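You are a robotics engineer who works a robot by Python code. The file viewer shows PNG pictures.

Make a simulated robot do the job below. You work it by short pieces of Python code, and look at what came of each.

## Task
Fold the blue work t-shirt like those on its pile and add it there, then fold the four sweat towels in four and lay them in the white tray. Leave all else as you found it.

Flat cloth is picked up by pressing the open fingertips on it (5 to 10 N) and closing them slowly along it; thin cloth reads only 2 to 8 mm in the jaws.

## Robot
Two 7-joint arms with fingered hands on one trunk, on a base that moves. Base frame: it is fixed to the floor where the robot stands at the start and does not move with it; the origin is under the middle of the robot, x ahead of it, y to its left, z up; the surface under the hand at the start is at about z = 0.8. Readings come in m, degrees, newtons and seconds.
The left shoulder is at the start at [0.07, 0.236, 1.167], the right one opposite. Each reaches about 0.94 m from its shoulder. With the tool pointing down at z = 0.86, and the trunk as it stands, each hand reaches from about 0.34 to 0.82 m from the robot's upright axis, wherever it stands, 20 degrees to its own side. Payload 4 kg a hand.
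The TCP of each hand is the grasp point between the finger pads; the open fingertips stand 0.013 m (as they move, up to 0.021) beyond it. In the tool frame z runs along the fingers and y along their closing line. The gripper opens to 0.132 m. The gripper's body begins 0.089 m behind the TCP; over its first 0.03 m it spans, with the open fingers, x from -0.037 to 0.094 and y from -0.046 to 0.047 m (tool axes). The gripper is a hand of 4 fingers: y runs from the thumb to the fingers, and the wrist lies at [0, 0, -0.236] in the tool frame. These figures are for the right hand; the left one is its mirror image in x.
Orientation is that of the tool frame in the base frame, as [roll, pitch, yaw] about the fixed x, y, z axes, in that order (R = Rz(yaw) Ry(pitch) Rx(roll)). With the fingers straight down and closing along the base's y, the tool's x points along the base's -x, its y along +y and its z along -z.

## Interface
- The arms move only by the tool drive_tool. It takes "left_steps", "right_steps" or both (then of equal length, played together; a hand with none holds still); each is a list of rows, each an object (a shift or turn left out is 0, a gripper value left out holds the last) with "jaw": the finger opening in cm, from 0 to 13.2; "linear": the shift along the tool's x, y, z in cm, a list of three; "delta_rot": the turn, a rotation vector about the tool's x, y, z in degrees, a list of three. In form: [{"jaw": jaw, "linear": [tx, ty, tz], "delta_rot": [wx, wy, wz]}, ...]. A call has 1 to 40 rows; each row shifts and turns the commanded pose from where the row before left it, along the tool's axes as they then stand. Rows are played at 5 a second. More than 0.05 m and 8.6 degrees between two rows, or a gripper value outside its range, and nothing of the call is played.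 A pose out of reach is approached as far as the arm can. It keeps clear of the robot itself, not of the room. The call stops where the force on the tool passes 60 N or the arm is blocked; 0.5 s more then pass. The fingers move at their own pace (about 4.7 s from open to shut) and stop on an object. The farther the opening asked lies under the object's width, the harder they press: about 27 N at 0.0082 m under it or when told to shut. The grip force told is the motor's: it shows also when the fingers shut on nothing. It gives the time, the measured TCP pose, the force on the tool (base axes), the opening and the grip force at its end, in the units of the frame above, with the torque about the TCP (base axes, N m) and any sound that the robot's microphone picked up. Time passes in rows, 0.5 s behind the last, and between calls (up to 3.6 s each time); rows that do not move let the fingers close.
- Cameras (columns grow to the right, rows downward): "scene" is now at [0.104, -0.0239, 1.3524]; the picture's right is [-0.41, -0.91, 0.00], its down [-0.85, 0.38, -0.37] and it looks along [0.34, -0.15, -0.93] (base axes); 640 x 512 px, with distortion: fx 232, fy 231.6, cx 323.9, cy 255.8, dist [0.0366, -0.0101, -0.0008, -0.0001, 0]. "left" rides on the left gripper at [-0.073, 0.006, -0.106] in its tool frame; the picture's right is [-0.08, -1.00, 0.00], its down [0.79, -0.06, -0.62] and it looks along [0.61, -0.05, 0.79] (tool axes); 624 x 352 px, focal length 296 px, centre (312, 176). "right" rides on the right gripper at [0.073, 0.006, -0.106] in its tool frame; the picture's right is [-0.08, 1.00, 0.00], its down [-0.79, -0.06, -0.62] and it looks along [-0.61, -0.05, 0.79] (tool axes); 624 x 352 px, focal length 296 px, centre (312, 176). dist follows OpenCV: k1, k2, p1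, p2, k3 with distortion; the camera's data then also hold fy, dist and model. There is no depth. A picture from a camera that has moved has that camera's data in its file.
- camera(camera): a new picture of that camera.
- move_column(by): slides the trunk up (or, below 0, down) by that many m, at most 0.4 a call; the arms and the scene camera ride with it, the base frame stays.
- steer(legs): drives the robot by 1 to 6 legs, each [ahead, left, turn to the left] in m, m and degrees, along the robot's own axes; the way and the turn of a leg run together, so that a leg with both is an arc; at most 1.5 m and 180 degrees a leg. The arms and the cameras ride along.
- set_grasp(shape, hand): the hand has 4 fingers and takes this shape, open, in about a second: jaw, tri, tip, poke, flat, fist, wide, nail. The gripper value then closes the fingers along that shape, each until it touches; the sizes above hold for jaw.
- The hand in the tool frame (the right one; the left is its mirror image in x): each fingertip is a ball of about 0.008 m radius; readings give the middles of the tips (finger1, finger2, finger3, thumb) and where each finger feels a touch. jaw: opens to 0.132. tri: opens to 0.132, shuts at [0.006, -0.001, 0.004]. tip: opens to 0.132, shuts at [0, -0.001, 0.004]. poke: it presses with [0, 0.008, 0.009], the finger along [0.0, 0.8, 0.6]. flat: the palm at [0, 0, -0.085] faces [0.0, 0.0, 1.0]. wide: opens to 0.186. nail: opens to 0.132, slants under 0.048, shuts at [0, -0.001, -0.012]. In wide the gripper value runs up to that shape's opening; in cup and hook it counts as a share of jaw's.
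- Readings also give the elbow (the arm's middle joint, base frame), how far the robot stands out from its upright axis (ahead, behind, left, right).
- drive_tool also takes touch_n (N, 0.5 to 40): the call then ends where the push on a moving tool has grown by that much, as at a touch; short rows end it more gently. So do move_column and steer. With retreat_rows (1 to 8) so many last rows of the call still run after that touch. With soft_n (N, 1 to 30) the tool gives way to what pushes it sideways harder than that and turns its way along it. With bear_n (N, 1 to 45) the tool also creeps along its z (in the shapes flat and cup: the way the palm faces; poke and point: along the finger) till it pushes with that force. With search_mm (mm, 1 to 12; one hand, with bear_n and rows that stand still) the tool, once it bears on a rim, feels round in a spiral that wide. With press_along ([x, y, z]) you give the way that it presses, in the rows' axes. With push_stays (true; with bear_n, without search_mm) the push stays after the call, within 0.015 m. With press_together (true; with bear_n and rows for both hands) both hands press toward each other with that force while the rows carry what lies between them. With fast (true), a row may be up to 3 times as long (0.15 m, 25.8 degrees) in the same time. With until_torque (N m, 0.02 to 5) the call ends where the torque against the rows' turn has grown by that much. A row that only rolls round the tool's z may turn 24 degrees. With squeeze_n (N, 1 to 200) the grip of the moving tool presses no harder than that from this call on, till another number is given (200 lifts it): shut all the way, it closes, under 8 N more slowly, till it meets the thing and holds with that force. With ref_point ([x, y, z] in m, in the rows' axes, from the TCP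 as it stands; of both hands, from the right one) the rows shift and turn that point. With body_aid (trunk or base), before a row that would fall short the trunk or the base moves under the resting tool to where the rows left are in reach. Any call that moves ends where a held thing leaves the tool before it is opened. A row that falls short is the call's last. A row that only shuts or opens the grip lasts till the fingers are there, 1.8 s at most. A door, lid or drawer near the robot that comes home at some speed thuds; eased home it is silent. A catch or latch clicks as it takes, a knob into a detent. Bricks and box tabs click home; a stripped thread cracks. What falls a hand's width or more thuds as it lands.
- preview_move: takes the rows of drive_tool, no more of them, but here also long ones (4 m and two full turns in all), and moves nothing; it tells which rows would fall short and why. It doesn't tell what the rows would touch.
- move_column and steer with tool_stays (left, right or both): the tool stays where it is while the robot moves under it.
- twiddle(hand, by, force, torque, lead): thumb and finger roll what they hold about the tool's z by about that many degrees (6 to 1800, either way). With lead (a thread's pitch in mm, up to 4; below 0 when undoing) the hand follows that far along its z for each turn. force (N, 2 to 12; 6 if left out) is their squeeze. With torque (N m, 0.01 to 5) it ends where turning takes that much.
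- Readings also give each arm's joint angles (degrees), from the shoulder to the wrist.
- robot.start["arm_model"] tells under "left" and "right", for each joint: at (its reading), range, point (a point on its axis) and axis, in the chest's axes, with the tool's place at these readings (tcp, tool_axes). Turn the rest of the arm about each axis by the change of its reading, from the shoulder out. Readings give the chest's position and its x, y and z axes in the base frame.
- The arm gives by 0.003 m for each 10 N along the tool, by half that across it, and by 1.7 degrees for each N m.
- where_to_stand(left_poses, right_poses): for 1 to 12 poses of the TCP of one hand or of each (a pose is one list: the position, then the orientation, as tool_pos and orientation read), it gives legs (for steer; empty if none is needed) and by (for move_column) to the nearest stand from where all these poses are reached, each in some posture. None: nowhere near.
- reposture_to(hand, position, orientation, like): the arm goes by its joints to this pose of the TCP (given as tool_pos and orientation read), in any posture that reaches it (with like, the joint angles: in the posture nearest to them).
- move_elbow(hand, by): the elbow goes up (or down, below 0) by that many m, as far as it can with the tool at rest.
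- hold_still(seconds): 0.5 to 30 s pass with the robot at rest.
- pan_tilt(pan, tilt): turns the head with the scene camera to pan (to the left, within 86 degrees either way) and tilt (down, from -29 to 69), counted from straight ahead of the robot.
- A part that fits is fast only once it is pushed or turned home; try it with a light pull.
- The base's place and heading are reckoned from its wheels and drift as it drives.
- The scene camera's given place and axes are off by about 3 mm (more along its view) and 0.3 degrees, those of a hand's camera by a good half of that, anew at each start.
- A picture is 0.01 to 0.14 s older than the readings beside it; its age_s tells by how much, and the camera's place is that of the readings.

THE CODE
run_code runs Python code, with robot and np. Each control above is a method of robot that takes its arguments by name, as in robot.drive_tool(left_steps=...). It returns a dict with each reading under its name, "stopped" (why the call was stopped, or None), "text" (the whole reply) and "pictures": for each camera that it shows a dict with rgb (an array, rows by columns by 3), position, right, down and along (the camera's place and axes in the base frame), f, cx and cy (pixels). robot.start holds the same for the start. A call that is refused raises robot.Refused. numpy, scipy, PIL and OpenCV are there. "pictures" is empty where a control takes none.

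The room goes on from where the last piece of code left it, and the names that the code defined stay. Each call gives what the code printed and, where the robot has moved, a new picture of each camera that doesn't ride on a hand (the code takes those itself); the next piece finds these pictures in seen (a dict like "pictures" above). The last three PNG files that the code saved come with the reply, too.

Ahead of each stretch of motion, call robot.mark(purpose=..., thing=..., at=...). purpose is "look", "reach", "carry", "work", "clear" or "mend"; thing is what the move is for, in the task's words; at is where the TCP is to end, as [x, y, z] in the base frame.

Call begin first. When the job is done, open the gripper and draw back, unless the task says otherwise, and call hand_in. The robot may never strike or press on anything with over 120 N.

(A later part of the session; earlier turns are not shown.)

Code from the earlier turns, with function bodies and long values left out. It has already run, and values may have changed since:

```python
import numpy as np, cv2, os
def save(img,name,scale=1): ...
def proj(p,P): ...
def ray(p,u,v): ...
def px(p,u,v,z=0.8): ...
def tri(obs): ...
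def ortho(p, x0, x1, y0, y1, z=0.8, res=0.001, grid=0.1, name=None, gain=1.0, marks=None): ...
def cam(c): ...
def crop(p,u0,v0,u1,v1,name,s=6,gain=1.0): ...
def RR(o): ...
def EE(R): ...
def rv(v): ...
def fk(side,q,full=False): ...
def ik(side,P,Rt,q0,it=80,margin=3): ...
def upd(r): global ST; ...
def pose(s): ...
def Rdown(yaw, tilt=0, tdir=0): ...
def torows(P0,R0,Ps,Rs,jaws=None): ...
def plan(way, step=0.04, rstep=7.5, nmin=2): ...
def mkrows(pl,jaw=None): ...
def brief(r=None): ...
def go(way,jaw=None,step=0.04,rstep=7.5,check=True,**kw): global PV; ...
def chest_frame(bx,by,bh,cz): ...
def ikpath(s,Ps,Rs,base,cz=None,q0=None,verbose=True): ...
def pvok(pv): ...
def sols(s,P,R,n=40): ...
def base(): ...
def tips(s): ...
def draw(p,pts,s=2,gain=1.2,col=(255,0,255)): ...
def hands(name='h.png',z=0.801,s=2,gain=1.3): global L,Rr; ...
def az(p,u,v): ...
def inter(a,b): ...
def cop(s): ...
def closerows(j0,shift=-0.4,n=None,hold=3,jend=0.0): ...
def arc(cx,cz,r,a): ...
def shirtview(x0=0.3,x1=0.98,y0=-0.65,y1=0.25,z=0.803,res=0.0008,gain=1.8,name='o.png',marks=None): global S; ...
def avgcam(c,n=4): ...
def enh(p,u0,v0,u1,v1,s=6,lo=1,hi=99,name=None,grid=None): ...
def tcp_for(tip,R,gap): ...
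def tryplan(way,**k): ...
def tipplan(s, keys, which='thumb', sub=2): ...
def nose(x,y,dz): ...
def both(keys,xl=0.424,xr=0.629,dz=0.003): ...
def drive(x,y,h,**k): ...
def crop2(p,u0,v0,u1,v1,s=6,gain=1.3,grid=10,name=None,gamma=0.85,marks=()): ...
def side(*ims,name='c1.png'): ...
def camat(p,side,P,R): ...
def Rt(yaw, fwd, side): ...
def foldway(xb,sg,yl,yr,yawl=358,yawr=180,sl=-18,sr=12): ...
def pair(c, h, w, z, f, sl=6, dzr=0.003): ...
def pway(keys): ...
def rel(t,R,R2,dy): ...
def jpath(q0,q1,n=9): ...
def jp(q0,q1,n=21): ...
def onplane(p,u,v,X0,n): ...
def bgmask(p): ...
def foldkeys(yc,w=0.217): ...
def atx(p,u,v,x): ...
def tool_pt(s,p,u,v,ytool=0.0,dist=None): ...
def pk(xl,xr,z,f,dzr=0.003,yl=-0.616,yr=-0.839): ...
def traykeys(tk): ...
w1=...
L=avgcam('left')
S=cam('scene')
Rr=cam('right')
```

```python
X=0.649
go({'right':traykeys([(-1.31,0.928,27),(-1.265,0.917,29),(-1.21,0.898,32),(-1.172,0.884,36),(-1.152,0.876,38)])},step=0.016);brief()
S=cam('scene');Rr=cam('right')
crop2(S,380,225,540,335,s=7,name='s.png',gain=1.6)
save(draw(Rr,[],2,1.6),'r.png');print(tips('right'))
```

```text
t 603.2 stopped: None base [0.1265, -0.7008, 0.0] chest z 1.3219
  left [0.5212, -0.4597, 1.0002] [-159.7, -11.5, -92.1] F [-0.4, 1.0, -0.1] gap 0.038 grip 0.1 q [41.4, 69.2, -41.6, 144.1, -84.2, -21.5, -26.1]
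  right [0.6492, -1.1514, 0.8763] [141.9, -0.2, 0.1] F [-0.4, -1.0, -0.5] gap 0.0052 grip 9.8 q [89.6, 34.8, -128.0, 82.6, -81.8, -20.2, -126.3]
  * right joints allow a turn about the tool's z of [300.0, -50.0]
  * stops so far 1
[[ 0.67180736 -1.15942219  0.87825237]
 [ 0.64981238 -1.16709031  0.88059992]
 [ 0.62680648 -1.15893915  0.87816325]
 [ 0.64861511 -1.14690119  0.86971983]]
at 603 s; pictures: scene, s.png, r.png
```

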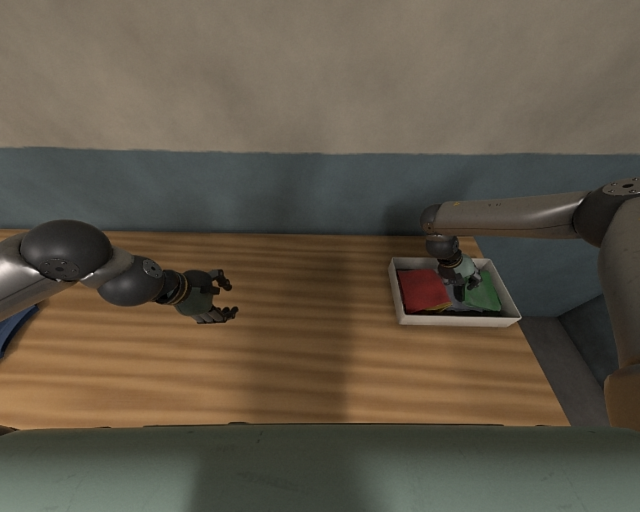

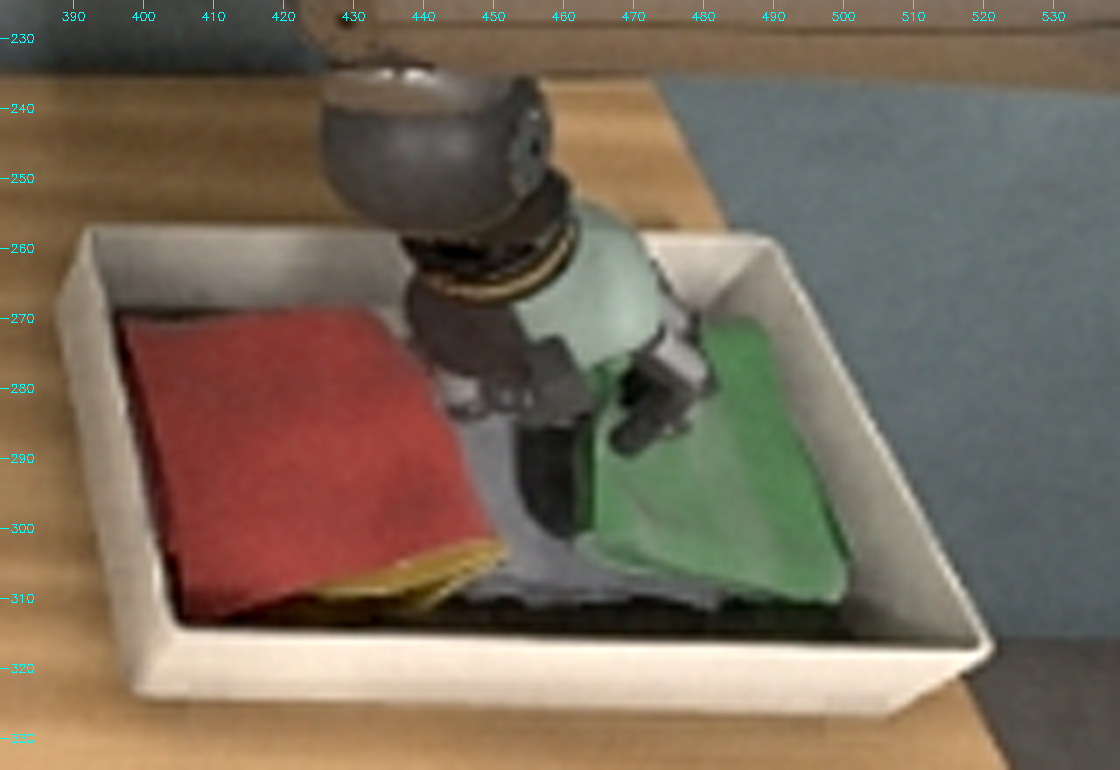

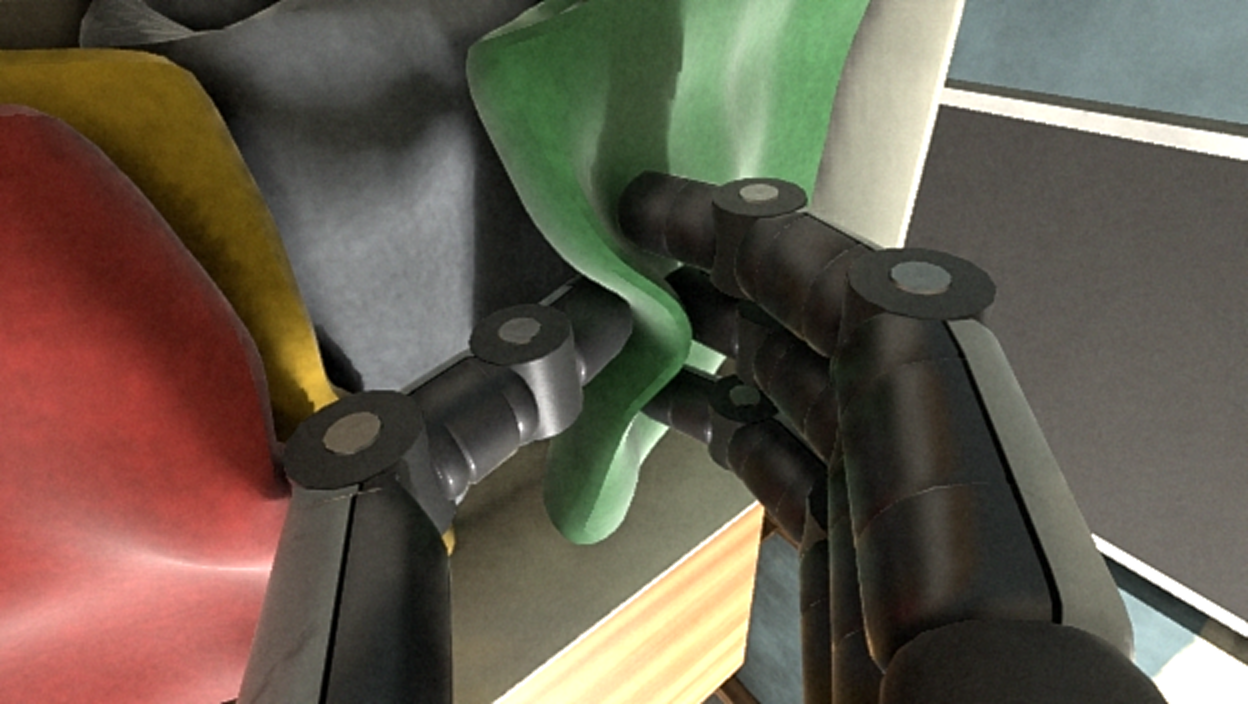

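```python
X=0.649
kk=[(-1.137,0.862,0.0,36),(-1.135,0.857,1.6,34),(-1.126,0.856,3.0,28),(-1.111,0.865,3.8,20),(-1.101,0.887,4.3,14),(-1.098,0.925,4.8,10),(-1.09,0.975,5.2,8)]
rows=tipplan('right',[((X,y,z),g,Rdown(270,t,270)) for y,z,g,t in kk],'thumb',sub=2)
rows[0]['jaw']=0.0
pv=robot.preview_move(right_steps=rows);print(pv['text'][:80])
if pvok(pv):
    robot.mark(purpose='clear',thing='green towel',at=[0.649,-1.125,0.985])
    upd(robot.drive_tool(right_steps=rows));brief()
    S=cam('scene');Rr=cam('right')
    crop2(S,380,225,540,335,s=7,name='s.png',gain=1.6)
    save(draw(Rr,[],2,1.6),'r.png')
```

```text
every row is in reach
right fingertips at the last pose, as now bent (base frame
t 606.6 stopped: None base [0.1265, -0.7008, 0.0] chest z 1.3219
  left [0.5214, -0.46, 1.0003] [-159.7, -11.5, -92.1] F [0.0, 1.0, -0.1] gap 0.038 grip 0.1 q [41.4, 69.2, -41.6, 144.1, -84.2, -21.5, -26.1]
  right [0.6493, -1.1254, 0.9839] [171.9, 0.1, -0.1] F [-0.3, -0.4, -0.2] gap 0.051 grip 0.1 q [108.9, 55.0, -123.2, 93.9, -76.8, 3.0, -143.1]
  * right joints allow a turn about the tool's z of [310.0, -30.0]
  * stops so far 1
at 607 s; pictures: scene, s.png, r.png
```

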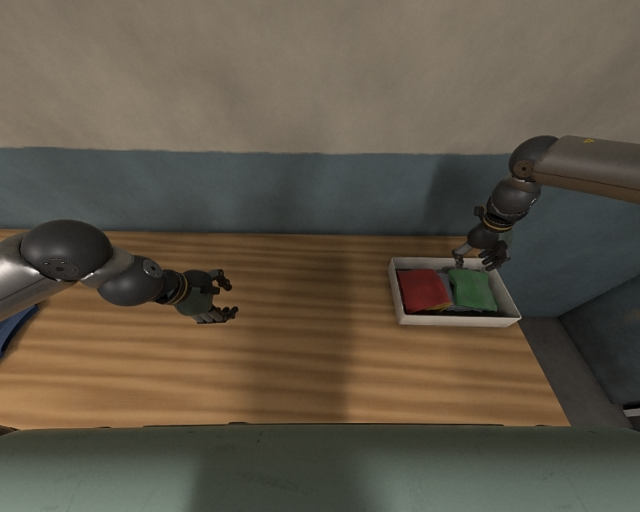

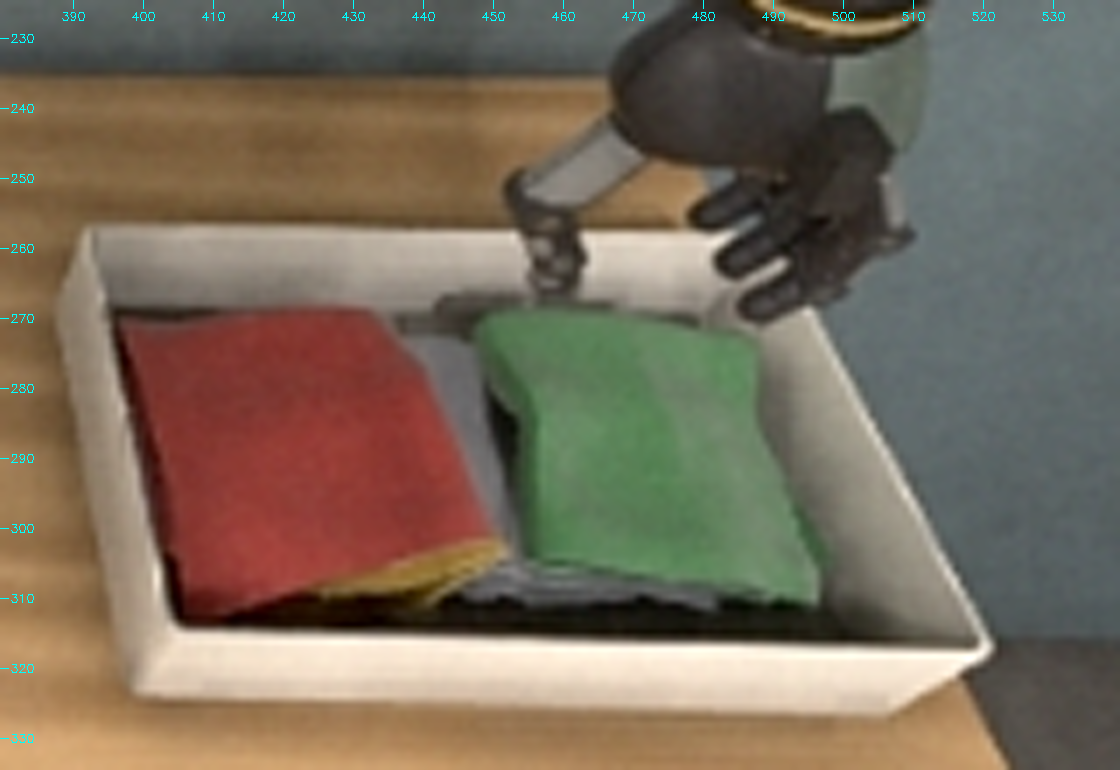

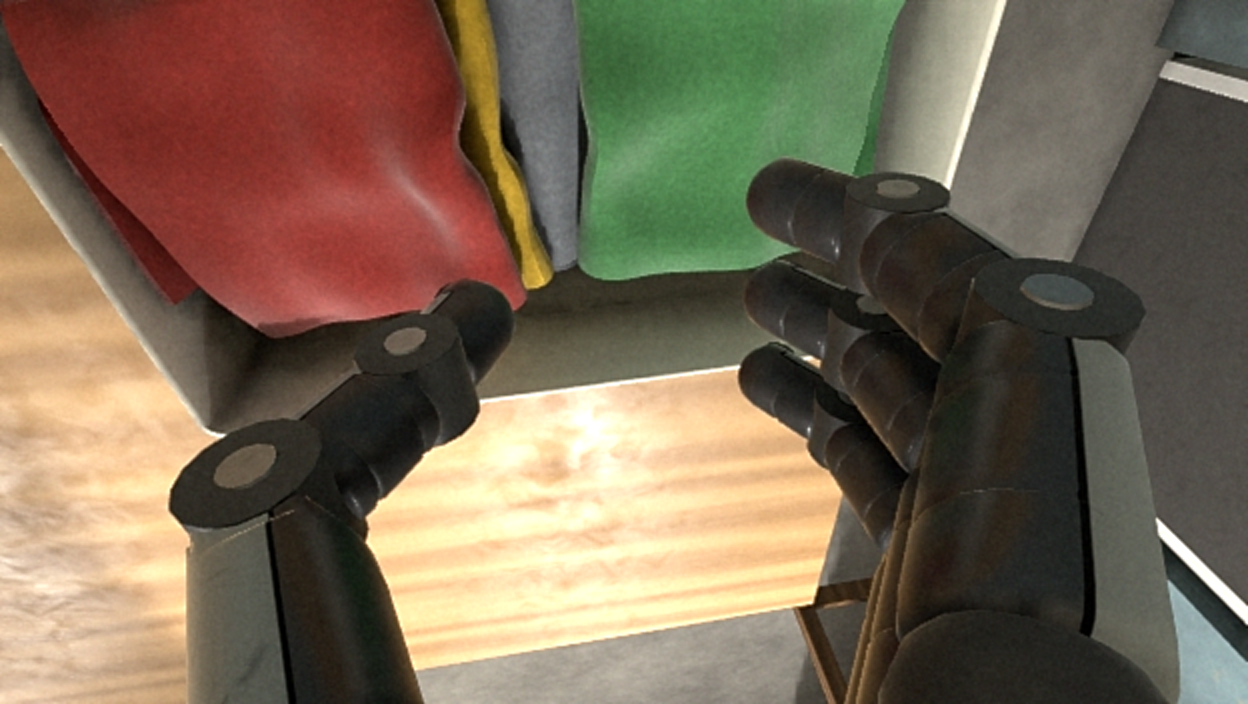

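```python
wr=[((0.62,-1.09,1.05),Rt(255,6,-2)),((0.565,-1.03,1.08),Rt(235,14,4))]
wl=[((0.522,-0.465,1.02),None),((0.525,-0.47,1.04),Rt(180,18,-14))]
print(tryplan({'right':wr}))
pl=plan({'right':wr},step=0.035);n=len(pl['right'][0])
robot.mark(purpose='clear',thing='white tray',at=[0.565,-1.03,1.08])
go({'right':wr},step=0.035,jaw={'right':np.linspace(5.5,9,n)});brief()
S=avgcam('scene')
crop2(S,380,245,530,335,s=8,name='s.png',gain=1.6)
ortho(S,0.5,0.8,-1.33,-0.9,z=0.845,res=0.0004,gain=1.4,grid=0.02,name='o.png')
hands(z=None,gain=1.4)
```

```text
7 every row is in reach
True
t 608.5 stopped: None base [0.1265, -0.7008, 0.0] chest z 1.3231
  left [0.5214, -0.4598, 1.0001] [-159.7, -11.5, -92.1] F [-0.1, 1.0, -0.3] gap 0.038 grip 0.0 q [41.1, 69.1, -41.7, 143.9, -84.0, -21.8, -26.4]
  right [0.5655, -1.03, 1.0801] [-168.8, -9.1, -35.9] F [-0.5, 0.1, 0.4] gap 0.084 grip 0.1 q [122.8, 74.5, -114.1, 131.2, -79.2, 2.0, -88.8]
  * right joints allow a turn about the tool's z of [260.0, -80.0]
  * stops so far 1
at 608 s; pictures: scene, s.png, o.png, h.png
```

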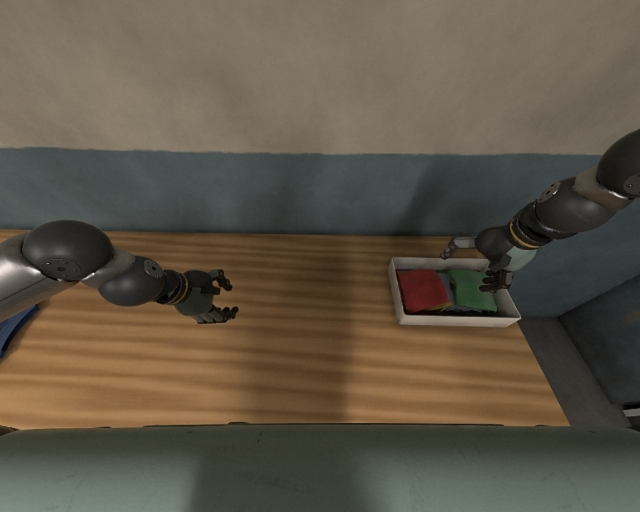

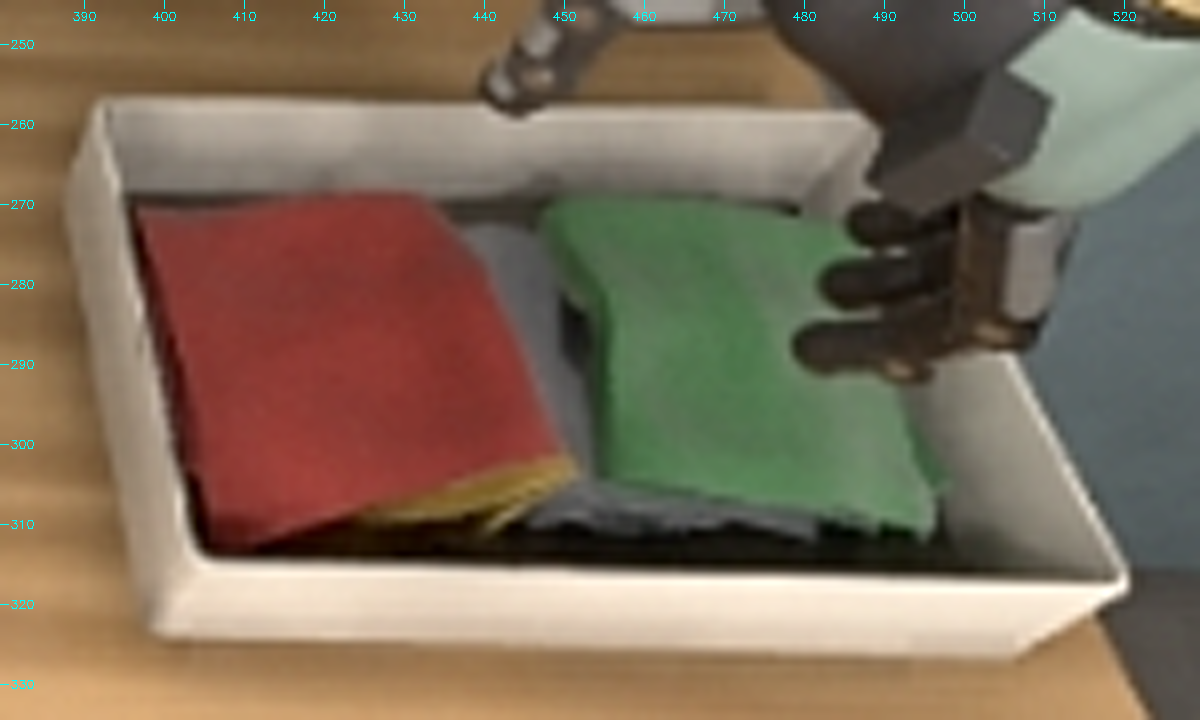

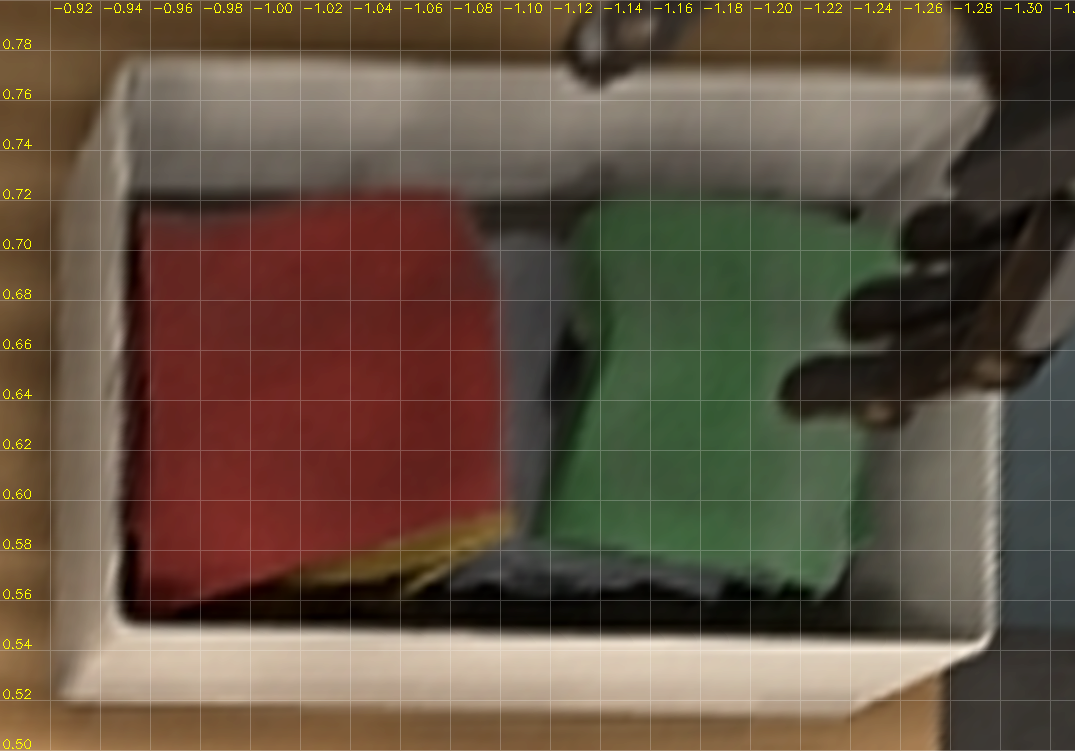

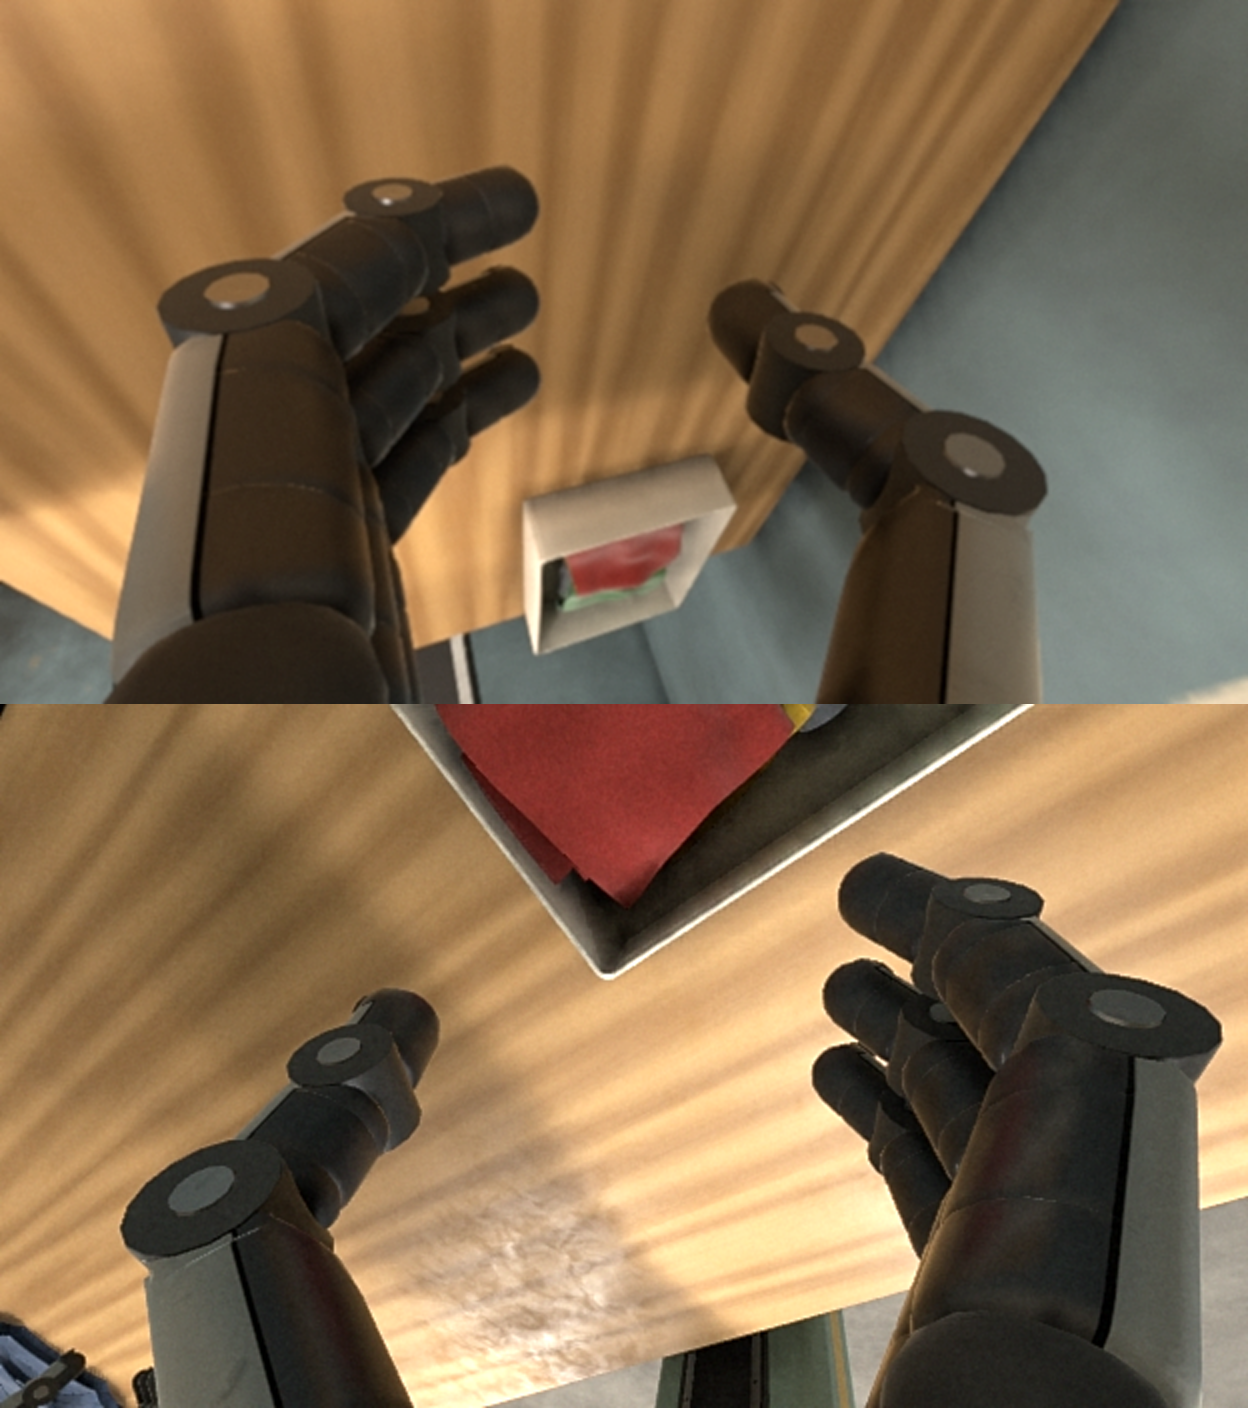

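```python
robot.mark(purpose='look',thing='blue work t-shirt on its pile',at=list(map(float,pose('left')[0])))
upd(robot.pan_tilt(pan=55,tilt=38))
S=avgcam('scene');uv=proj(S,[0.52,0.41,0.85]);print(uv)
u,v=map(int,uv);crop2(S,max(u-70,0),max(v-55,0),u+70,v+55,s=8,name='s.png',gain=1.7)
```

```text
[257.49597563 240.73864852]
at 610 s; pictures: scene, s.png
```

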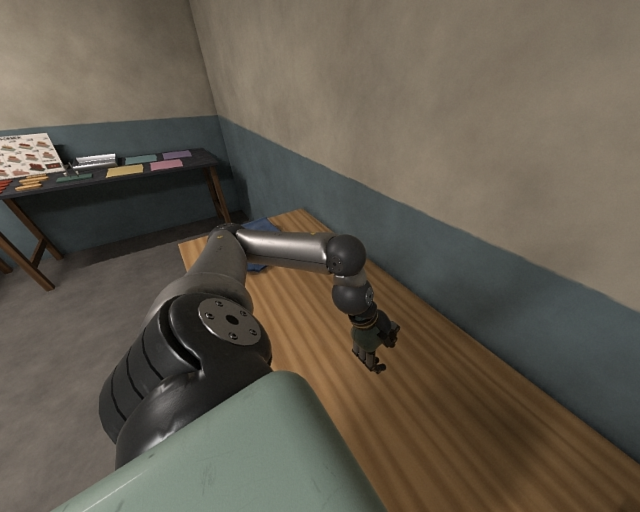

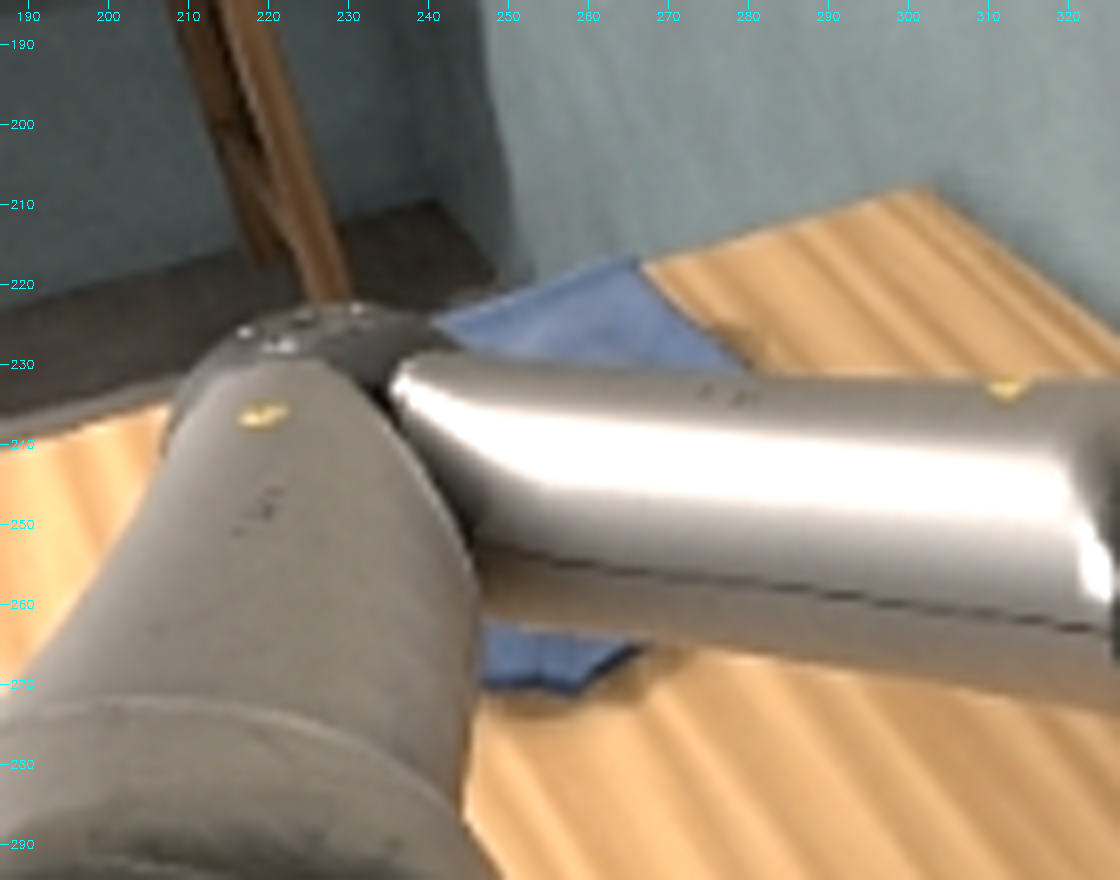

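Request:
hand_in()

```text
Handed in.
```

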